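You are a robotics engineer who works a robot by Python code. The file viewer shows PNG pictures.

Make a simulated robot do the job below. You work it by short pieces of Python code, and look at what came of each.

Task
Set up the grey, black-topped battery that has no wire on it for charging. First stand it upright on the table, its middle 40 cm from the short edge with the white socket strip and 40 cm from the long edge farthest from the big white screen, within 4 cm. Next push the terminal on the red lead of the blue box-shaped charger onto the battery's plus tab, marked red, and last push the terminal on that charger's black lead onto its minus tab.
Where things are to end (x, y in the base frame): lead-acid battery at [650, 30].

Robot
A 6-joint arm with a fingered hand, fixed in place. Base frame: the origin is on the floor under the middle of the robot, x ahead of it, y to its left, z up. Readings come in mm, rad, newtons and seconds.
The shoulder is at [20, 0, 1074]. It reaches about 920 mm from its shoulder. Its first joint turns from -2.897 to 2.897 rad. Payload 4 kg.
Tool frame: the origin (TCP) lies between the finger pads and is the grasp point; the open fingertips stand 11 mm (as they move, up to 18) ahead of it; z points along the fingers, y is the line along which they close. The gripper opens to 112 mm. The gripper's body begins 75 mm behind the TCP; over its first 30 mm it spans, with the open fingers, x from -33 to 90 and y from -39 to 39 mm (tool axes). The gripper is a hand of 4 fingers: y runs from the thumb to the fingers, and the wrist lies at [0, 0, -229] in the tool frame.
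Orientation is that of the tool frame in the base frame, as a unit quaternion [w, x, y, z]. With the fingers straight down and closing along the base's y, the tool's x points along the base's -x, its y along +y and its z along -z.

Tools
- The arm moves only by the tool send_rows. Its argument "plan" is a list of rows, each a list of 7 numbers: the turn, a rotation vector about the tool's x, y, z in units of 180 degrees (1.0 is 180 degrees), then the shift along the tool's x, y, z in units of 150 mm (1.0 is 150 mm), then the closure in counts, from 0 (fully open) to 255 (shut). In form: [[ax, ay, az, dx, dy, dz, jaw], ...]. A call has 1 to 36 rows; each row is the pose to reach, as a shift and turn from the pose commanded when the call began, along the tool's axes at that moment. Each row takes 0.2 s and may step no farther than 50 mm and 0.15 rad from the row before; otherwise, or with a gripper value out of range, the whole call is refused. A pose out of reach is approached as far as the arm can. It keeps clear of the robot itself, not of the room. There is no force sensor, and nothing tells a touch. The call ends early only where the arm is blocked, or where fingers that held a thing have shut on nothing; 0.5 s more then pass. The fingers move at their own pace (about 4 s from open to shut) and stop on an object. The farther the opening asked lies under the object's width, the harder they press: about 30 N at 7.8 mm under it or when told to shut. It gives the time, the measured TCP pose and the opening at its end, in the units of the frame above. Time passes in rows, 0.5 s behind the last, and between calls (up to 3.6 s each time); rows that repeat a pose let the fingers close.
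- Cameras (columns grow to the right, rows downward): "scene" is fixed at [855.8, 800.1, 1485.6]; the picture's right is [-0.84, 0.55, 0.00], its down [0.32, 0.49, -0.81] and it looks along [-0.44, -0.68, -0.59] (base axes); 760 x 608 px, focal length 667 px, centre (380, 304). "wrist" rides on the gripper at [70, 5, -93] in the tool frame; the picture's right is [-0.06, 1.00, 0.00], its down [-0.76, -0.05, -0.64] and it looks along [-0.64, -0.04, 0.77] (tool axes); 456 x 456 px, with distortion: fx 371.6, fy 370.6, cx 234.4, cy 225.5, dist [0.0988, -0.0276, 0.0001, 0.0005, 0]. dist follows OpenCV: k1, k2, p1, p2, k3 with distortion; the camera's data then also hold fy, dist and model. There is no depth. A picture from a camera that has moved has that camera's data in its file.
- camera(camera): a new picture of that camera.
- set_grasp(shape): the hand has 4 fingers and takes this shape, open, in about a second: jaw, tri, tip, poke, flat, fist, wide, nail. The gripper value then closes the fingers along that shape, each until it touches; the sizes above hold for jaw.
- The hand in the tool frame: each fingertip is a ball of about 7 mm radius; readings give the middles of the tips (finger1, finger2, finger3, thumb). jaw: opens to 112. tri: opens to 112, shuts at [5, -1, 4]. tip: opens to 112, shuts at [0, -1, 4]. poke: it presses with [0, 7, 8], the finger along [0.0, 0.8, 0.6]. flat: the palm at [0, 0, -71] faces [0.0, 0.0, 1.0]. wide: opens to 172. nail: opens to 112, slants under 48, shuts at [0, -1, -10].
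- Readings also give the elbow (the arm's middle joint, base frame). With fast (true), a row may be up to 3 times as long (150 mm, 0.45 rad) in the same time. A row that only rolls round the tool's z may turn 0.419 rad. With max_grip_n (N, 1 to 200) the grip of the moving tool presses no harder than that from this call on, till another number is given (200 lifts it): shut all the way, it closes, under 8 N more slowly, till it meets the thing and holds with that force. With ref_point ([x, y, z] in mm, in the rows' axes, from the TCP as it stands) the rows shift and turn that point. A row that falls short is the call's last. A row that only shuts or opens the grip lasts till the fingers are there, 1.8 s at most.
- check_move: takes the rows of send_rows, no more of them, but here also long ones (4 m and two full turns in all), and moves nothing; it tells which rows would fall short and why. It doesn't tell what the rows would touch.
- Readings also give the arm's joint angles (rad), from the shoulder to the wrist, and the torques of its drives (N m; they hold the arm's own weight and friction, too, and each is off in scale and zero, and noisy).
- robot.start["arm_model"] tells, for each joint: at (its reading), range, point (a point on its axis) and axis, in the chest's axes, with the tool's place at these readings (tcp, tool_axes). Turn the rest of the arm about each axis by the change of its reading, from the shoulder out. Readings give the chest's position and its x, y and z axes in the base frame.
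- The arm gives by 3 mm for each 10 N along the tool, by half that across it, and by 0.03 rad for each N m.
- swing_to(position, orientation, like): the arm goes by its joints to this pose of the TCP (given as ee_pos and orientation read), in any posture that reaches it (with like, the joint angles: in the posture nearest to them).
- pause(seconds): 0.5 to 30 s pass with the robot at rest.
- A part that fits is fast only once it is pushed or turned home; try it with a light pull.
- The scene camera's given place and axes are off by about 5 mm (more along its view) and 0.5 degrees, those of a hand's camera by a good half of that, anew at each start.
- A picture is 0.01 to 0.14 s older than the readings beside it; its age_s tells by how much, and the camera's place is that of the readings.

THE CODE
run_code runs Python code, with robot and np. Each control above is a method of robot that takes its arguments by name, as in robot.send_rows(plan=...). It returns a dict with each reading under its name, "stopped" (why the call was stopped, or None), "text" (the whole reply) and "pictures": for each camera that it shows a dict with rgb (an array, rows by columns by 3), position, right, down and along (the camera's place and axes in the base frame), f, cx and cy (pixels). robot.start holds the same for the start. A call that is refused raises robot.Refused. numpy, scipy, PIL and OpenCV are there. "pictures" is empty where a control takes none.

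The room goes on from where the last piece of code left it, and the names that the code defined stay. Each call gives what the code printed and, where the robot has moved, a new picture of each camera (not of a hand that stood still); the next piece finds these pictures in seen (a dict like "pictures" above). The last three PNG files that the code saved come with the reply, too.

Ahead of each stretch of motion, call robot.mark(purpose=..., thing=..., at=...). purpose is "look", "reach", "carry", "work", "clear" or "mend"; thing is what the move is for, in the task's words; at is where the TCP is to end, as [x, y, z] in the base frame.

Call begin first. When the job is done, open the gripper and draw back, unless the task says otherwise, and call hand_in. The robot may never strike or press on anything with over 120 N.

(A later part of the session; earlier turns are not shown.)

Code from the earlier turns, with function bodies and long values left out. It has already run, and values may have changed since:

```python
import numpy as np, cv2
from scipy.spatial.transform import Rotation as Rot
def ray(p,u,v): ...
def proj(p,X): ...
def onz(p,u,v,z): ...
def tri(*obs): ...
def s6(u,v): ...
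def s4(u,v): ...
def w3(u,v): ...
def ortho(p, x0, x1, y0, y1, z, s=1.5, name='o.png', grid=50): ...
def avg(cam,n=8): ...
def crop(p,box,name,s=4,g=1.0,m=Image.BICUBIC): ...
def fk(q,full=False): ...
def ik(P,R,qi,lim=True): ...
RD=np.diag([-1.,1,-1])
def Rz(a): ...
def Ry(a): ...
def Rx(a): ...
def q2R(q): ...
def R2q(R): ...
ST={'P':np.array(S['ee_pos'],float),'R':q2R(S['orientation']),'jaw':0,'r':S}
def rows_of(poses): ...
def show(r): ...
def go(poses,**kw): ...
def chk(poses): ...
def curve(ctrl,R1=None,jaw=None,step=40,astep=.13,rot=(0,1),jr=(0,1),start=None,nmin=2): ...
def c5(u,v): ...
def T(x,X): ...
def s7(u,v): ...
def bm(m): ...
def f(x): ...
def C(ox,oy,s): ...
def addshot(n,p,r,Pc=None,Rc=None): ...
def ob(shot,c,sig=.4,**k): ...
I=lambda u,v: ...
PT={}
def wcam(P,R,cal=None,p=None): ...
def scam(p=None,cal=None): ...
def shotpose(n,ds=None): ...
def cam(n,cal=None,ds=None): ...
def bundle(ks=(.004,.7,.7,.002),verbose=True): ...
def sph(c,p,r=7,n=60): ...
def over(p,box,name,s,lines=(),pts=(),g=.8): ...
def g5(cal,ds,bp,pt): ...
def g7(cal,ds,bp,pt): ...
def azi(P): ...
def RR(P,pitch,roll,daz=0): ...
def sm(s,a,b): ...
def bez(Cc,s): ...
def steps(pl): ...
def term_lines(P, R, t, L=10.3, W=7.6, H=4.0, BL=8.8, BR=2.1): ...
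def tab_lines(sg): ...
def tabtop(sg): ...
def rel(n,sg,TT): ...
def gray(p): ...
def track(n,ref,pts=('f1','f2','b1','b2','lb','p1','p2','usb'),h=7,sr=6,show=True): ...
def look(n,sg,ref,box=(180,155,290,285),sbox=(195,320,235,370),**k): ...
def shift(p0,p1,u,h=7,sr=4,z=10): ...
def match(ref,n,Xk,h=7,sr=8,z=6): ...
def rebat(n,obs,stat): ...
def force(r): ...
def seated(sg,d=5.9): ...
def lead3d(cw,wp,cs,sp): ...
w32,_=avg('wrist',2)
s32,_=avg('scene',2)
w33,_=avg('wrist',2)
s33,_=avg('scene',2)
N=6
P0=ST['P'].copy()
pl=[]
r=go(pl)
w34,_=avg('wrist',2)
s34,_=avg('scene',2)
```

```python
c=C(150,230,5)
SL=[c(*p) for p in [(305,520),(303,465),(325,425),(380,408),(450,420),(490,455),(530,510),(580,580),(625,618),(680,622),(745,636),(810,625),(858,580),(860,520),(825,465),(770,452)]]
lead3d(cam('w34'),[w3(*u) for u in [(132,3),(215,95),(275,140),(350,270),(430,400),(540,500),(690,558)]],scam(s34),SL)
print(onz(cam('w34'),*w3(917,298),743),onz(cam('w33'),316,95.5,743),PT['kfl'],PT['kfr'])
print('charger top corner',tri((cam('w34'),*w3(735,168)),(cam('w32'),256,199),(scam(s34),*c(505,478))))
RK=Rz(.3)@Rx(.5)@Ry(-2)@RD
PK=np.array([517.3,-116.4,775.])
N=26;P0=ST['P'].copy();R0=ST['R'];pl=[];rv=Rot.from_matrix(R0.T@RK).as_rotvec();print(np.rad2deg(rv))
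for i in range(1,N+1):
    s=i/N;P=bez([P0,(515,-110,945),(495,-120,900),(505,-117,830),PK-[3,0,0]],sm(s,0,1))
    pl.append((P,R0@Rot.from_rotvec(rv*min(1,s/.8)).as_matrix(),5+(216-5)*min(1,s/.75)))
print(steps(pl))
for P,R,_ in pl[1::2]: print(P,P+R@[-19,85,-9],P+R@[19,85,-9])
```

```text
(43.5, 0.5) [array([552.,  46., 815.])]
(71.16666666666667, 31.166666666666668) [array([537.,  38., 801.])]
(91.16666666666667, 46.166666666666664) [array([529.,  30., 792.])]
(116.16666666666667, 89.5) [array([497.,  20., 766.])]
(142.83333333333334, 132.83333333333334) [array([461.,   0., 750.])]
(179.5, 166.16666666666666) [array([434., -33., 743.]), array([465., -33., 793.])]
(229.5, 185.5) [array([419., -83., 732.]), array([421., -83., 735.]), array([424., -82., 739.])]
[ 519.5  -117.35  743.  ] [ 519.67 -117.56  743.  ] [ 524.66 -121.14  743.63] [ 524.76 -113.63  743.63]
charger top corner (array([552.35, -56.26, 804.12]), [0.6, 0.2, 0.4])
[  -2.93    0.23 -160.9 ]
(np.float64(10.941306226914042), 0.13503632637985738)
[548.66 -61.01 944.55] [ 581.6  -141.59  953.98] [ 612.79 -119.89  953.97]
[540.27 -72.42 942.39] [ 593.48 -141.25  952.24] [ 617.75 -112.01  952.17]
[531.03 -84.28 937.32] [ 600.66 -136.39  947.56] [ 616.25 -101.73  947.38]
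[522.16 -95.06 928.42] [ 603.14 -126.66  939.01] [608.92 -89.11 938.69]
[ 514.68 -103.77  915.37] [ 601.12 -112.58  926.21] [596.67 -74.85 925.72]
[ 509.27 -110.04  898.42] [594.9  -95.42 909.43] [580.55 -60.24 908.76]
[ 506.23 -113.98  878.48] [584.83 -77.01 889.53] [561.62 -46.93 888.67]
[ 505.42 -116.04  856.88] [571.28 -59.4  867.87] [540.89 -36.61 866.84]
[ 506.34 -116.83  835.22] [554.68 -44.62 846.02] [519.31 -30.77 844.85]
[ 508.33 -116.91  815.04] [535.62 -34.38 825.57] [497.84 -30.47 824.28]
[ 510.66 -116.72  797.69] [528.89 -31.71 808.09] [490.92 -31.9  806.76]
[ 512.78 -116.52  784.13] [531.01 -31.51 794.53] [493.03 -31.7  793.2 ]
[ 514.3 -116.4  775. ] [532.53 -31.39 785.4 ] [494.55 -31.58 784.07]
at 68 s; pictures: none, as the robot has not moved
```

```python
robot.mark(purpose='reach',thing='terminal on the black lead',at=[517,-116,738])
r=go(pl)
w35,_=avg('wrist',4);addshot('w35',w35,r,ST['P'],ST['R'])
s35,_=avg('scene',2);crop(s35,(180,230,340,380),'c.png',7,.8);crop(w35,(200,90,290,190),'a.png',12,.6);crop(w35,(0,150,456,456),'b.png',3,.8)
print(fk(r['joint angles'])[0])
```

```text
t 73.2 stop None pos [513.5, -115.4, 774.4] cmd [ 514.3 -116.4  775. ] rot err deg [-0.05 -0.06 -0.06] w 18.1
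 tips [[18.3, 84.8, -7.9], [-0.1, 14.3, -10.2], [-18.8, 85.1, -9.0], [0.5, -17.0, -11.0]]
 q [0.241, 0.969, 0.0, 1.751, -0.017, 0.391, -1.808] tau [0.61, -22.39, -0.99, -2.88, -0.05, -0.2, 0.08]
w35 [ 511.63 -115.38  774.21] [513.5, -115.4, 774.4] [ 514.3 -116.4  775. ]
[ 512.36 -115.99  774.77]
at 73 s; pictures: scene, wrist, c.png, a.png, b.png
```

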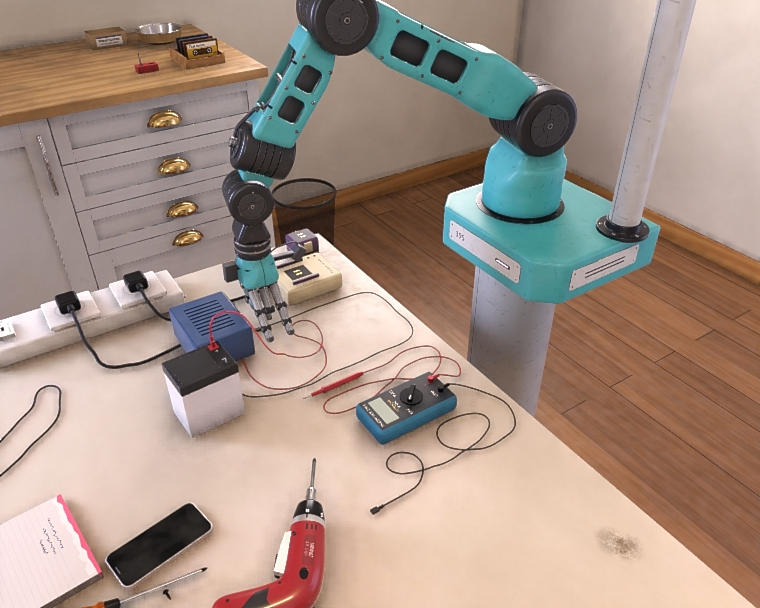

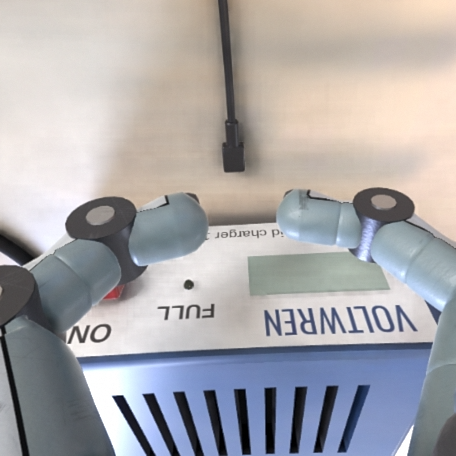

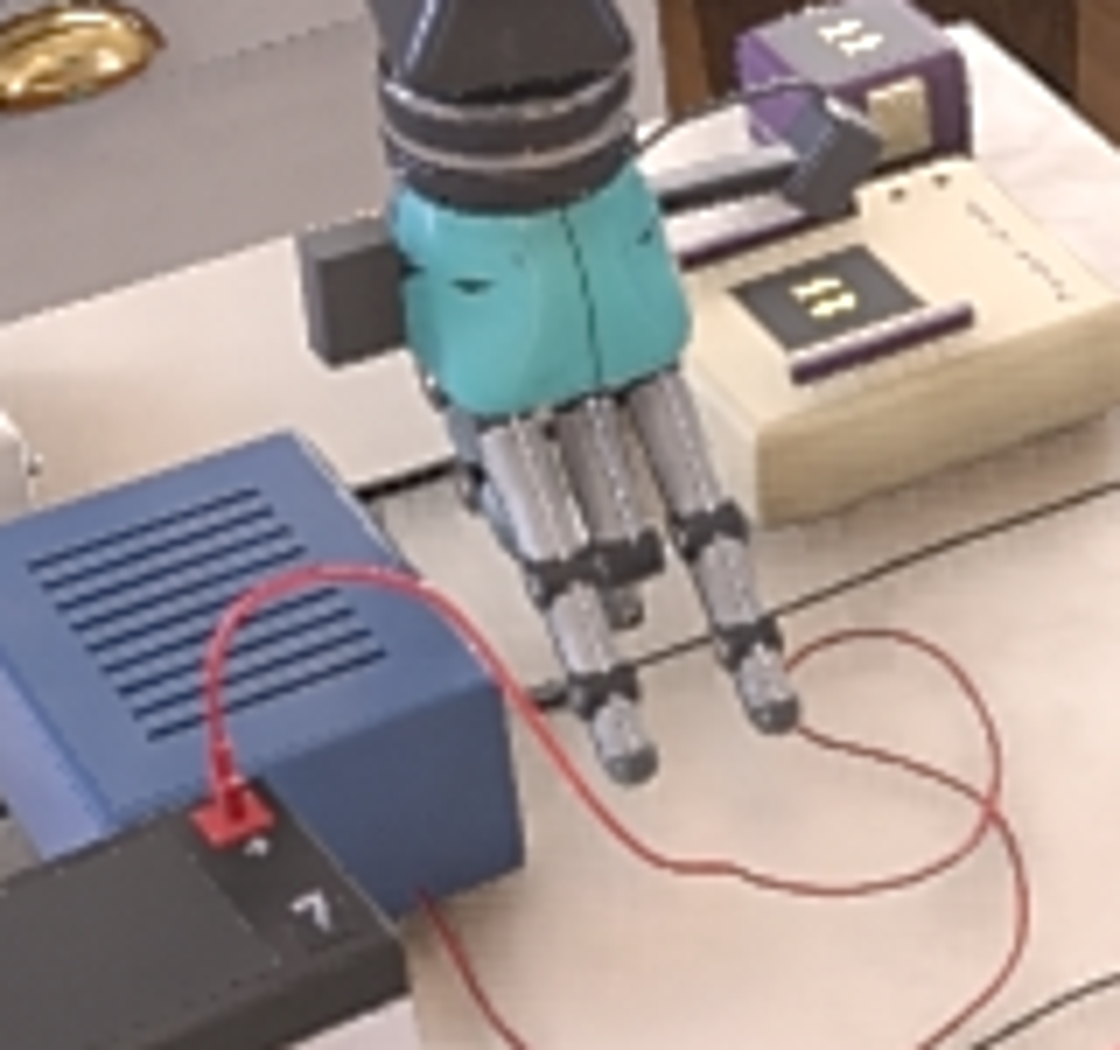

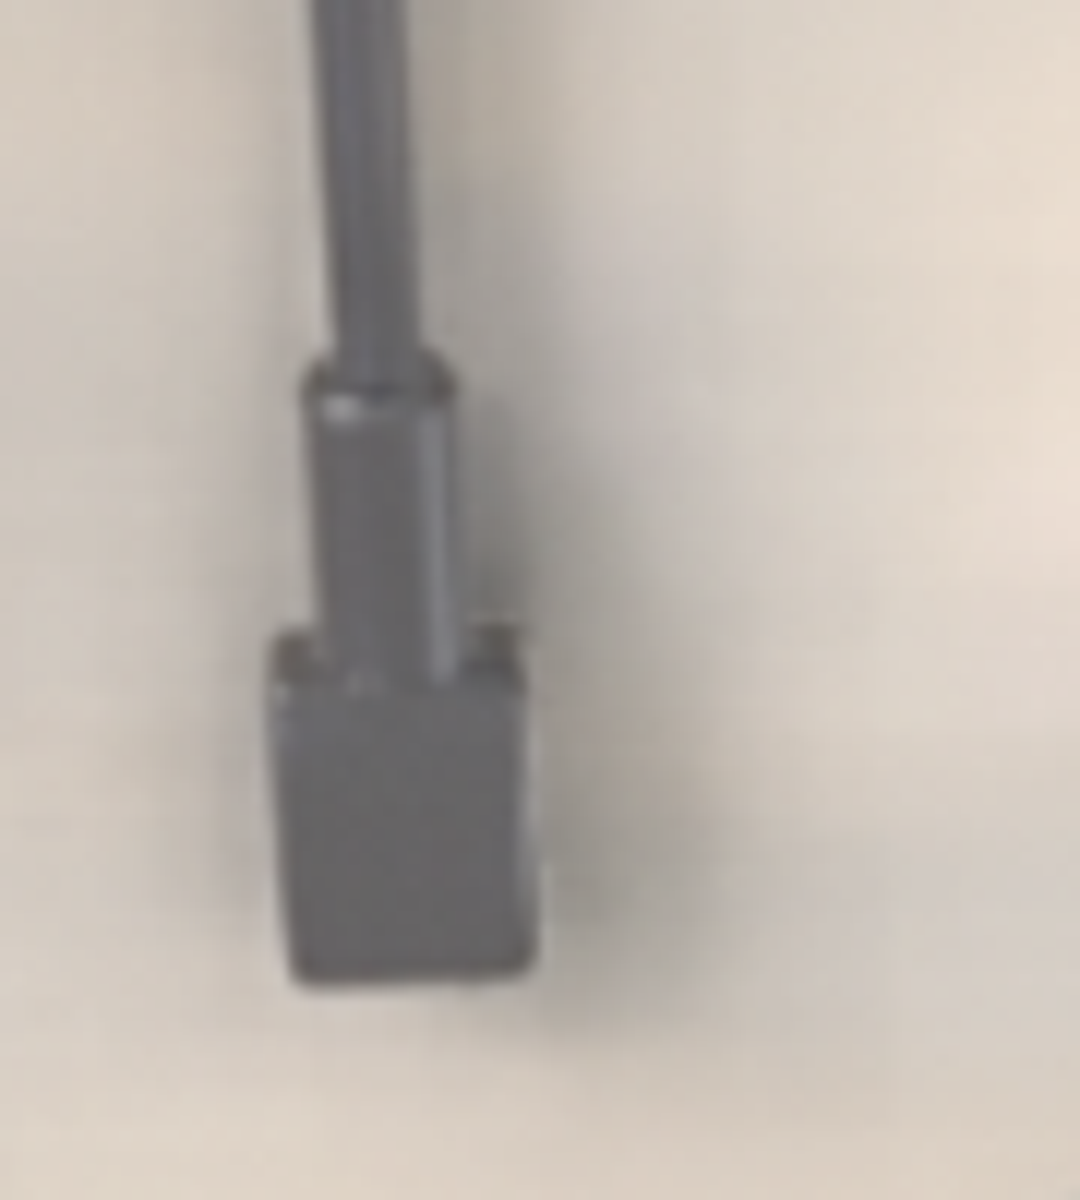

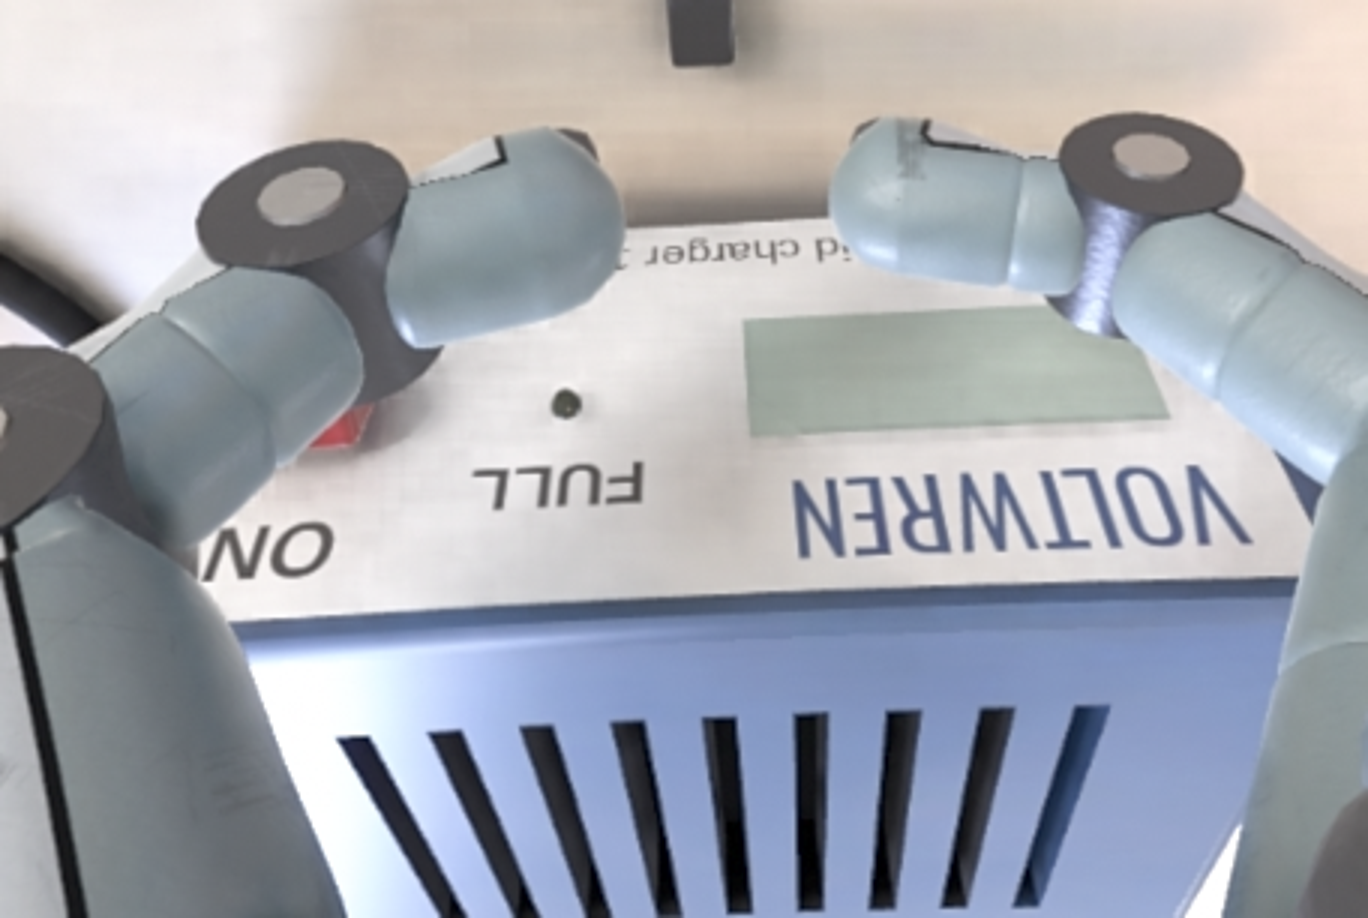

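```python
c=cam('w35');a=C(200,90,12);P,R=shotpose('w35')
fl,fr,tb=[onz(c,*a(*u),z) for u,z in (((291,995),743.65),((541,982),743.65),((380,412),743.9))];m=(fl+fr)/2
print(P,fl,fr,tb,'yaw',np.rad2deg(np.arctan2(*(m-tb)[1::-1])))
print('led',tri((c,*C(0,150,3)(567,403)),(cam('w6'),*C(0,226,3)(443,386)),(cam('w7'),*C(0,226,3)(376,675))))
print('slot',tri((c,*C(0,150,3)(1111,705)),(cam('w32'),293,168),(cam('w34'),*w3(872,103))))
def toolcam(n):
    P,R=shotpose(n);q=dict(scam())
    q['position']=R.T@(q['position']-P)
    for k in('right','down','along'): q[k]=R.T@q[k]
    return q
print('box',tri((toolcam('w35'),*C(180,230,7)(310,343)),(toolcam('w28'),*C(150,230,5)(728,492)),(toolcam('w31'),*C(150,230,5)(655,372))))
```

```text
[ 513.14 -115.73  774.54] [ 525.46 -121.88  743.65] [ 525.52 -114.21  743.65] [ 506.38 -117.91  743.9 ] yaw -0.39922828765990115
led (array([ 550.04, -135.83,  775.2 ]), [0.1, 0.1, 0.1])
slot (array([569.68, -77.89, 802.9 ]), [0.5, 0.4, 0.2])
box (array([-52.62,  -5.3 , -87.78]), [0.7, 1.0, 0.4])
at 73 s; pictures: none, as the robot has not moved
```

```python
RK=Rz(-.4)@Rx(.5)@Ry(-2)@RD
off=ST['P']-P;Pg=np.array([*m[:2],741.7])-RK@[-7.7,-.9,-3.7];print(Pg,off)
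Pt=np.array([*(Pg+off*.7)[:2],741.])
r=go(curve([Pt+[0,0,18],Pt],RK,step=10))
w36,_=avg('wrist',4);addshot('w36',w36,r,fk(r['joint angles'])[0],ST['R'])
crop(w36,(160,110,320,270),'a.png',8,.6)
```

```text
[ 517.93 -117.06  737.74] [ 1.16 -0.67  0.46]
t 74.6 stop None pos [518.3, -118.0, 741.4] cmd [ 518.74 -117.53  741.  ] rot err deg [-0.15 -0.06  0.06] w 18.1
 tips [[18.3, 84.8, -7.9], [-0.1, 14.3, -10.2], [-18.8, 85.1, -9.0], [0.5, -17.0, -11.0]]
 q [0.243, 1.049, 0.0, 1.703, -0.017, 0.356, -1.801] tau [-0.32, -22.01, -1.37, -3.21, -0.02, -0.15, 0.12]
w36 [ 517.49 -117.45  741.29] [518.3, -118.0, 741.4] [ 518.27 -118.45  742.01]
at 75 s; pictures: scene, wrist, a.png
```

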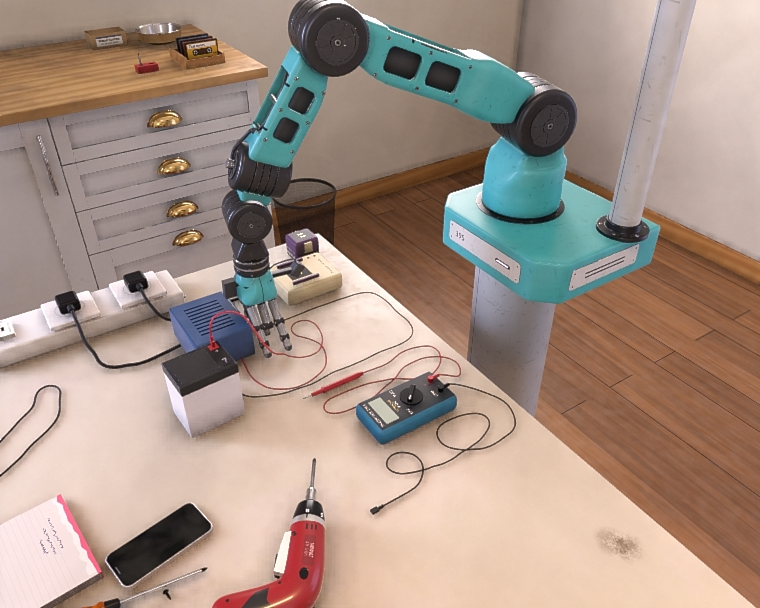

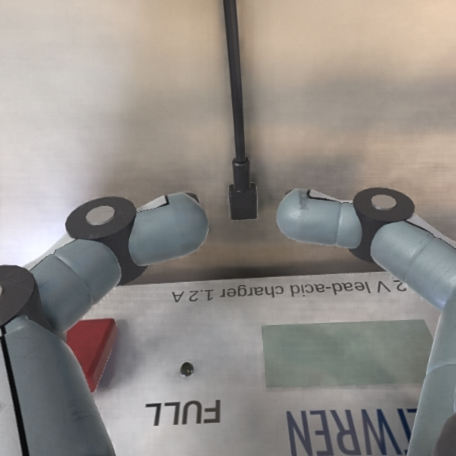

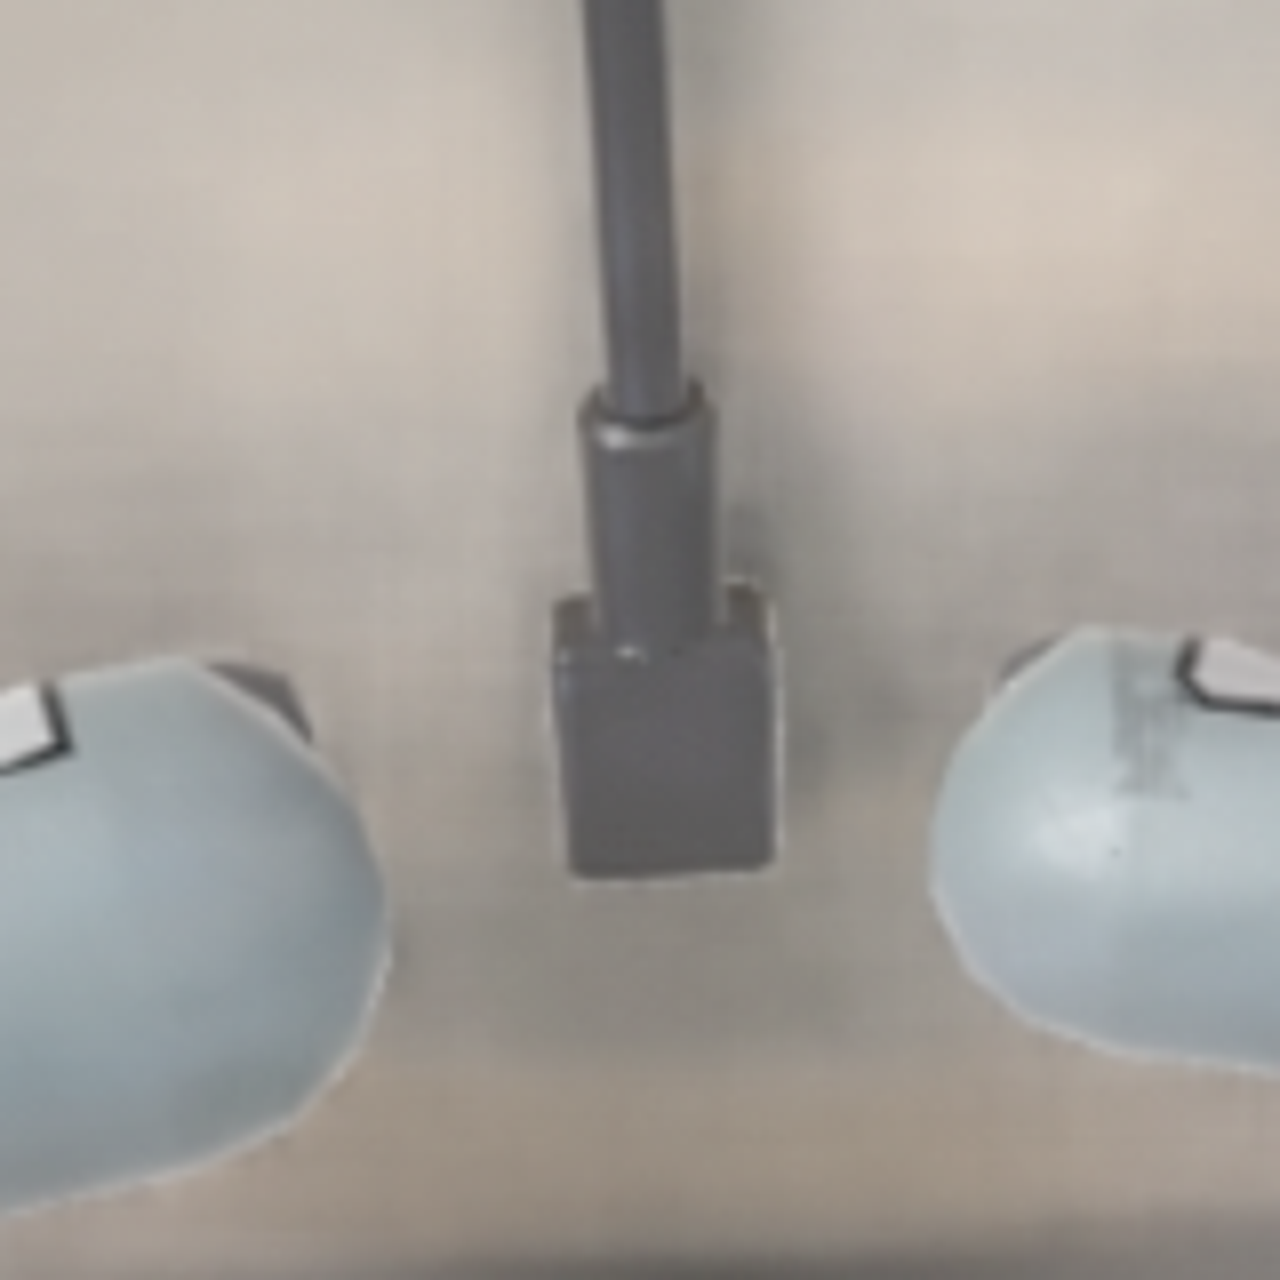

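```python
c=cam('w36');a=C(160,110,8);P,R=shotpose('w36')
fl,fr=[onz(c,*a(*u),743.65) for u in ((570,881),(778,869))];m=(fl+fr)/2
Pg=np.array([*m[:2],741.7])-RK@[-7.7,-.9,-3.7];d=Pg-P;print(fl,fr,d)
Pt=np.array([*(ST['P']+d)[:2],735.6])
r=go([(Pt+[0,0,2.4],RK,216),(Pt,RK,216)])
w37,_=avg('wrist',4);addshot('w37',w37,r,fk(r['joint angles'])[0],ST['R'])
P,R=shotpose('w37');over(cam('w37'),(160,130,320,290),'a.png',8,term_lines(P,R,np.array([-7.7,-.9,-3.7,0,2,0])),g=.6)
```

```text
[ 524.87 -121.53  743.65] [ 524.92 -113.92  743.65] [-0.68  1.23 -3.82]
t 75.5 stop None pos [517.1, -117.2, 736.5] cmd [ 518.05 -116.3   735.6 ] rot err deg [ 0.08 -0.06  0.07] w 18.1
 tips [[18.3, 84.8, -7.9], [-0.1, 14.3, -10.2], [-18.8, 85.1, -9.0], [0.5, -17.0, -11.0]]
 q [0.241, 1.061, 0.0, 1.7, -0.019, 0.349, -1.799] tau [0.28, -21.79, -0.74, -2.97, -0.12, -0.04, 0.02]
w37 [ 517.15 -116.28  736.93] [517.1, -117.2, 736.5] [ 517.74 -116.65  736.4 ]
at 75 s; pictures: scene, wrist, a.png
```

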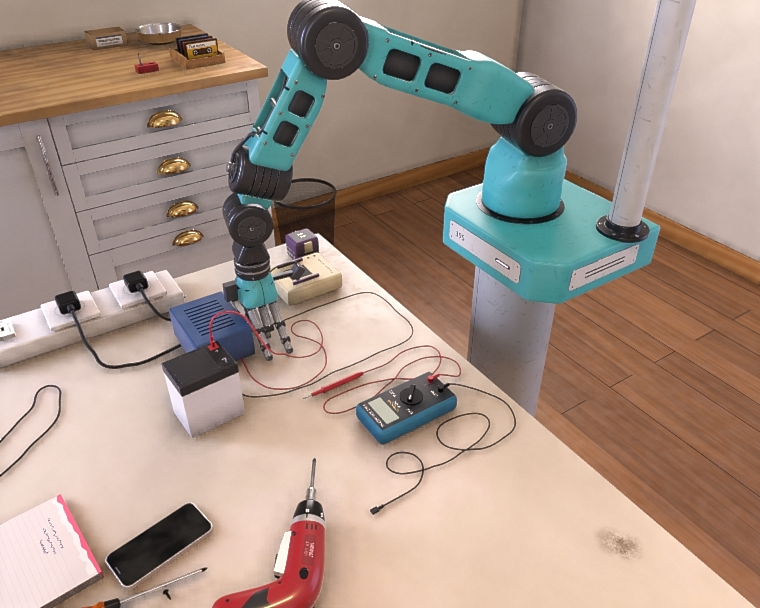

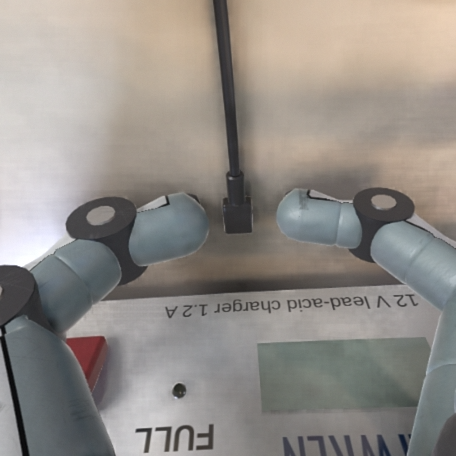

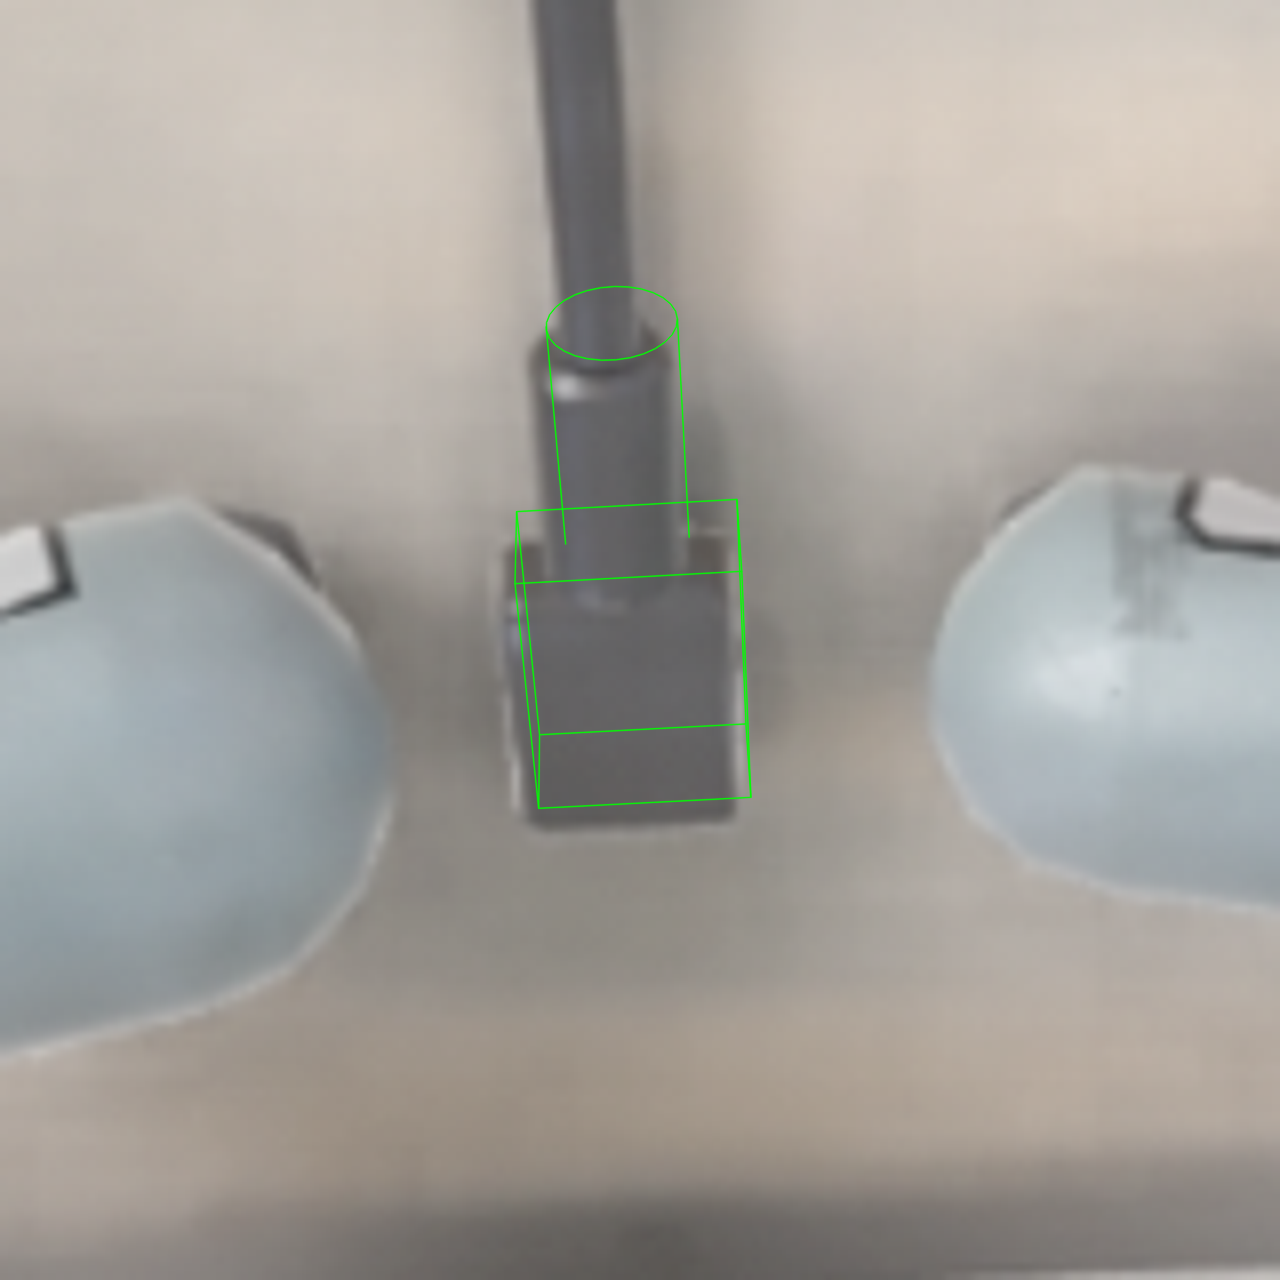

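```python
r=go([(ST['P'],RK,255)],max_grip_n=5)
w38,_=avg('wrist',3);r38=r
robot.mark(purpose='carry',thing='terminal on the black lead',at=[638,50,860])
r=go([(ST['P']+[-.08*d,0,d],RK,255) for d in (6,14,22,30,38)])
w39,_=avg('wrist',3);addshot('w39',w39,r,fk(r['joint angles'])[0],ST['R'])
P,R=shotpose('w39');c=cam('w39');over(c,(160,130,320,290),'a.png',8,term_lines(P,R,np.array([-7.7,-.9,-3.7,0,2,0])),g=.6)
c['rgb']=w38['rgb'];over(c,(160,130,320,290),'b.png',8,term_lines(P,R,np.array([-7.7,-.9,-3.7,0,2,0])),g=.6)
```

```text
t 77.0 stop None pos [517.8, -115.4, 737.2] cmd [ 518.05 -116.3   735.6 ] rot err deg [ 0.42 -0.06  0.07] w 3.9
 tips [[19.1, 83.2, -6.6], [0.5, 6.6, -10.3], [-19.1, 82.5, -5.8], [-0.1, -10.4, -11.8]]
 q [0.243, 1.059, 0.0, 1.7, -0.024, 0.351, -1.799] tau [0.77, -21.23, -1.15, -2.87, 0.4, -0.13, 0.01]
t 78.4 stop None pos [514.4, -116.1, 773.2] cmd [ 515.01 -116.3   773.6 ] rot err deg [-0.15 -0.06  0.06] w 2.2
 tips [[18.5, 77.8, -2.6], [-0.6, 5.2, -9.7], [-19.1, 76.3, -2.3], [0.0, -10.9, -10.5]]
 q [0.239, 0.974, 0.0, 1.745, -0.017, 0.391, -1.798] tau [0.45, -22.05, -0.77, -3.58, -0.05, -0.02, -0.04]
w39 [ 513.99 -115.07  774.48] [514.4, -116.1, 773.2] [ 513.98 -115.34  773.23]
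at 78 s; pictures: scene, wrist, a.png, b.png
```

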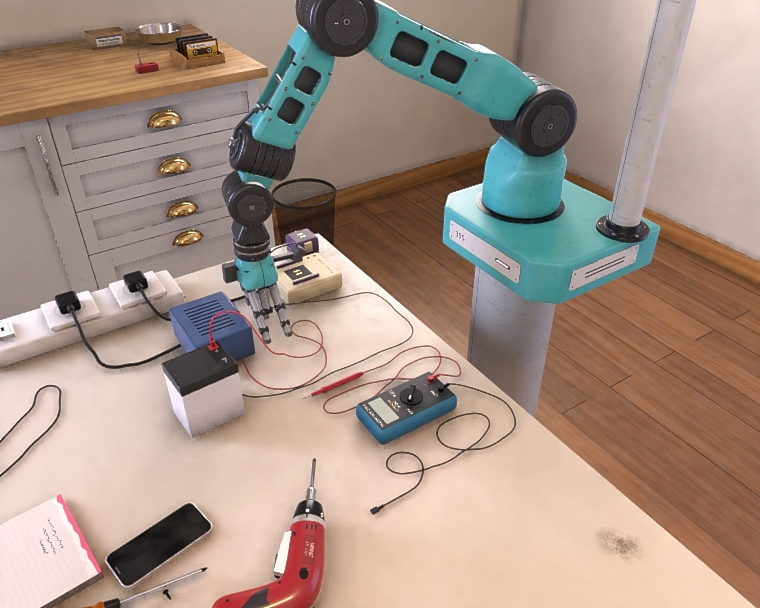

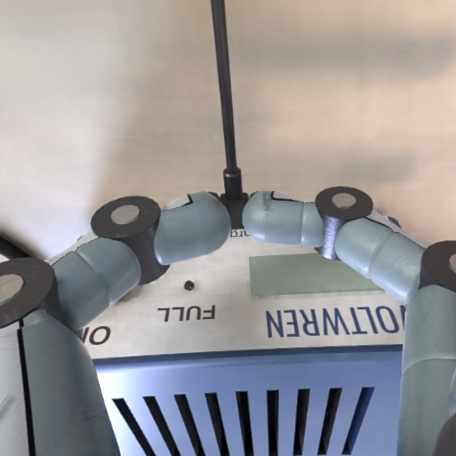

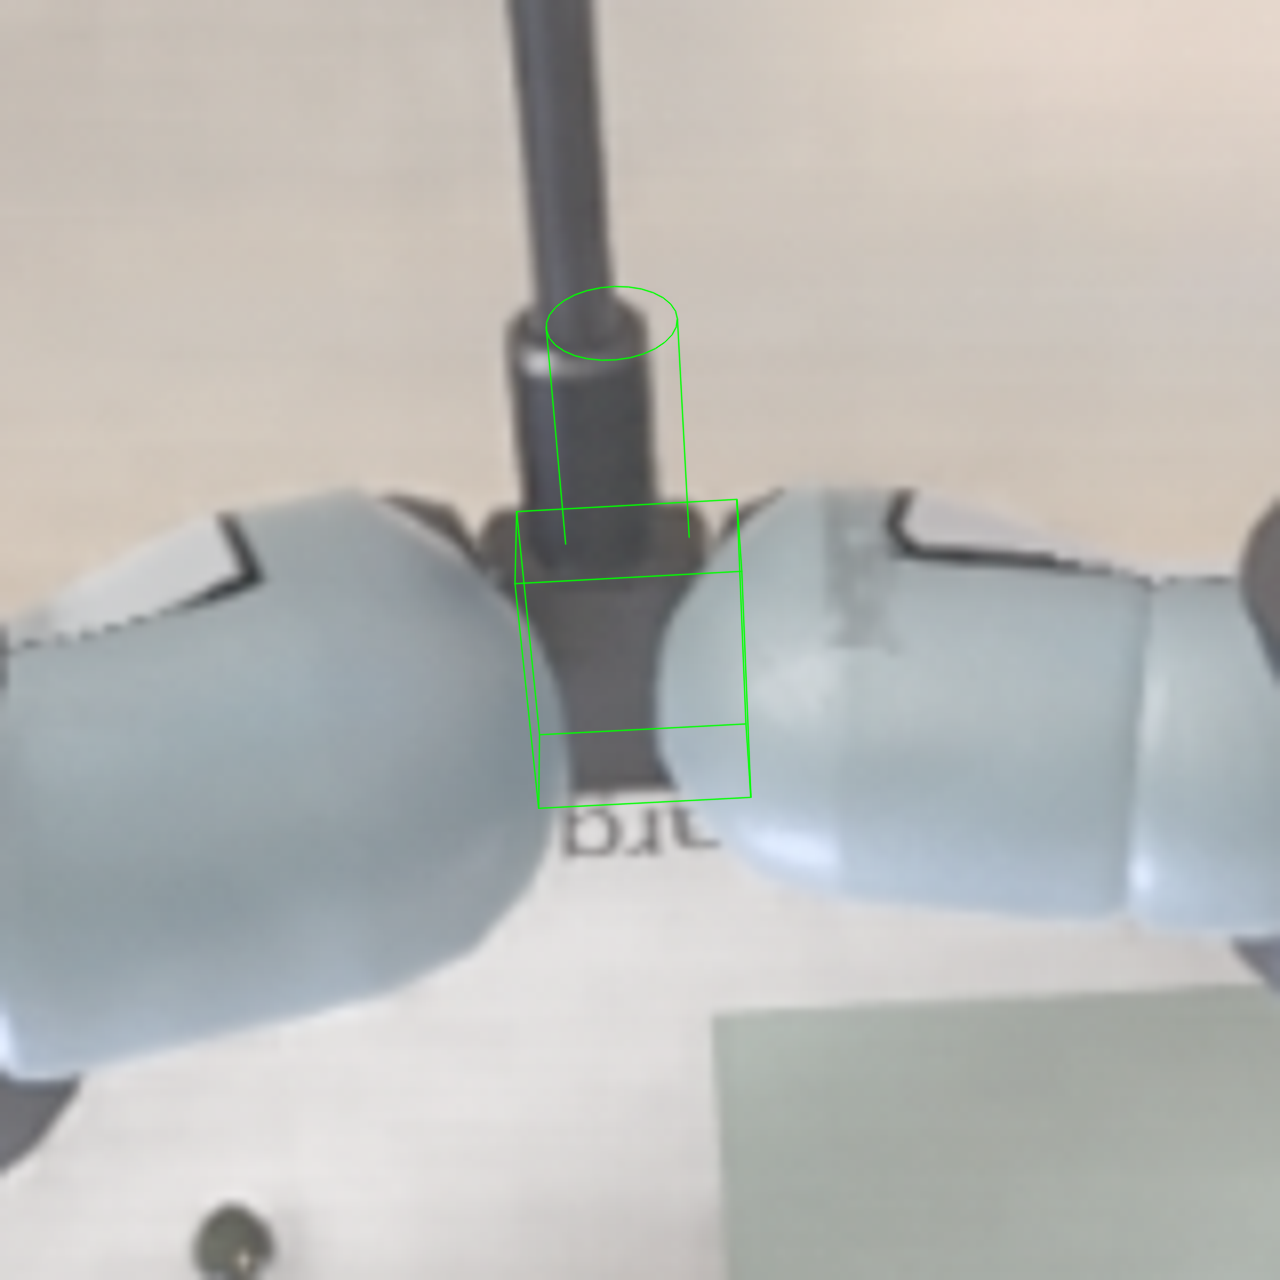

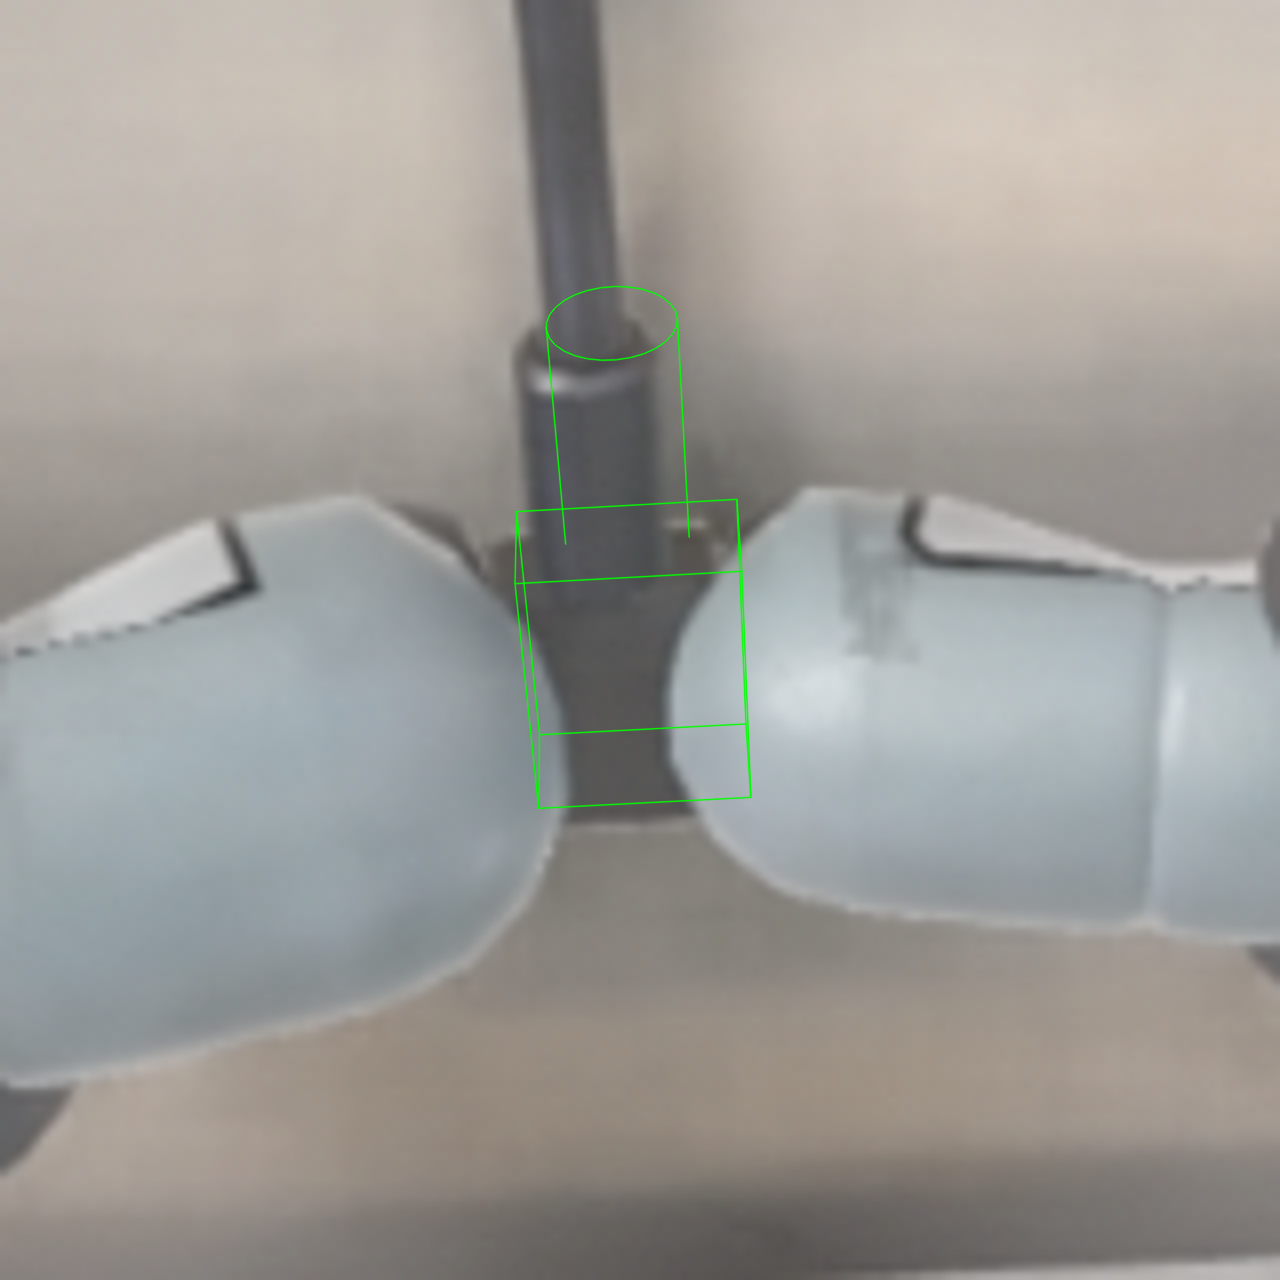

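```python
P0=ST['P'].copy();R0=ST['R'];roll0=azi(P0)+.4
dR0=Rot.from_matrix(R0@RR(P0,0,roll0).T).as_rotvec()
N=36;path=[]
for i in range(1,N+1):
    s=i/N;P=bez([P0,(500,-115,900),(485,-40,930),(500,85,915),(562,92,890)],sm(s,0,1))
    path.append((P,Rot.from_rotvec(dR0*(1-sm(s,.1,.4))).as_matrix()@RR(P,87*sm(s,.3,1),roll0+(180-roll0)*sm(s,.08,.95)),255))
print(steps(path))
q=np.array(ST['r']['joint angles'])
for P,R,_ in path[1::2]:
    q,e=ik(P,R,q);print(P,q,round(e,3),(P+R@[-19,80,-5]),(P+R@[19,80,-5]))
assert steps(path)[1]<.149
r=go(path,max_grip_n=8)
w40,_=avg('wrist',3);addshot('w40',w40,r,fk(r['joint angles'])[0],ST['R'])
s40,_=avg('scene',2);crop(s40,(150,230,470,470),'c.png',4,.8);crop(w40,(0,0,456,456),'a.png',3,.7)
```

```text
(np.float64(11.345329144155016), 0.14168208488659695)
[ 513.36 -115.83  787.11] [ 0.24  0.94  0.    1.75 -0.02  0.41 -1.8 ] 0.0 [532.72 -36.01 793.46] [494.74 -35.74 792.14]
[ 511.14 -114.12  804.09] [ 0.24  0.9   0.    1.77 -0.02  0.43 -1.74] 0.0 [534.74 -35.47 810.56] [496.83 -33.17 809.27]
[ 508.5  -110.42  822.92] [ 0.23  0.86  0.    1.79 -0.02  0.47 -1.61] 0.0 [542.03 -35.45 829.43] [504.72 -28.31 828.39]
[ 505.66 -103.99  842.06] [ 0.22  0.82  0.    1.8  -0.01  0.51 -1.43] 0.0 [550.93 -35.47 848.4 ] [515.27 -22.37 847.7 ]
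[502.87 -94.33 860.18] [ 0.2   0.78  0.    1.81 -0.01  0.54 -1.22] 0.0 [560.29 -35.56 866.13] [527.72 -15.99 865.76]
[500.47 -81.19 876.23] [ 0.17  0.73  0.    1.85 -0.    0.52 -0.99] 0.0 [568.66 -35.58 883.77] [540.88  -9.68 882.54]
[498.83 -64.69 889.5 ] [ 0.13  0.67  0.    1.94 -0.    0.42 -0.73] 0.0 [574.54 -35.15 902.97] [553.3   -3.79 899.98]
[498.29 -45.35 899.61] [ 0.09  0.61  0.    2.04  0.    0.27 -0.46] 0.0 [576.63 -33.91 922.39] [563.35   1.49 918.58]
[499.19 -24.02 906.48] [ 0.05  0.57  0.    2.14  0.    0.07 -0.19] 0.0 [574.2  -31.63 939.65] [569.49   5.99 937.19]
[501.75  -1.83 910.28] [ 0.    0.56  0.    2.24  0.   -0.16  0.09] 0.0 [567.71 -28.4  951.86] [570.96   9.42 953.51]
[506.08  19.94 911.42] [-0.04  0.58  0.    2.33  0.   -0.42  0.37] 0.0 [558.91 -24.37 956.5 ] [568.33  11.51 964.72]
[512.16  40.02 910.39] [-0.08  0.63  0.    2.4   0.   -0.7   0.63] 0.0 [550.42 -19.57 952.47] [563.42  12.28 968.6 ]
[519.76  57.32 907.79] [-0.12  0.72  0.    2.44  0.01 -0.98  0.88] 0.0 [544.8  -13.92 940.71] [558.68  12.15 964.63]
[528.51  71.1  904.2 ] [-0.15  0.83  0.    2.45  0.03 -1.24  1.13] 0.0 [543.59  -7.46 923.89] [556.18  11.74 954.17]
[537.83  81.05 900.18] [-0.15  0.93  0.    2.42 -0.02 -1.45  1.27] 0.0 [546.91  -0.66 905.41] [556.91  11.5  940.  ]
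[547.05  87.37 896.21] [-0.16  1.02  0.    2.38 -0.01 -1.62  1.44] 0.0 [553.57   5.62 888.42] [560.58  11.5  925.3 ]
[555.38  90.7  892.71] [-0.17  1.09  0.    2.32 -0.01 -1.73  1.55] 0.0 [561.61  10.47 875.12] [565.92  11.53 912.86]
[562.  92. 890.] [-0.17  1.14  0.    2.28 -0.01 -1.8   1.56] 0.0 [569.33  12.11 871.29] [571.29  12.44 909.24]
t 86.1 stop None pos [560.0, 91.1, 889.5] cmd [562.  92. 890.] rot err deg [0.09 0.02 0.05] w 1.1
 tips [[19.1, 66.8, 3.4], [-0.5, 6.1, -9.4], [-18.4, 65.9, 2.6], [0.0, -10.9, -10.5]]
 q [-0.168, 1.141, 0.0, 2.283, -0.003, -1.801, 1.569] tau [0.09, -20.11, -1.29, -0.1, 0.07, -0.91, 0.02]
w40 [562.26  92.78 890.28] [560.0, 91.1, 889.5] [561.02  91.95 890.11]
at 86 s; pictures: scene, wrist, c.png, a.png
```

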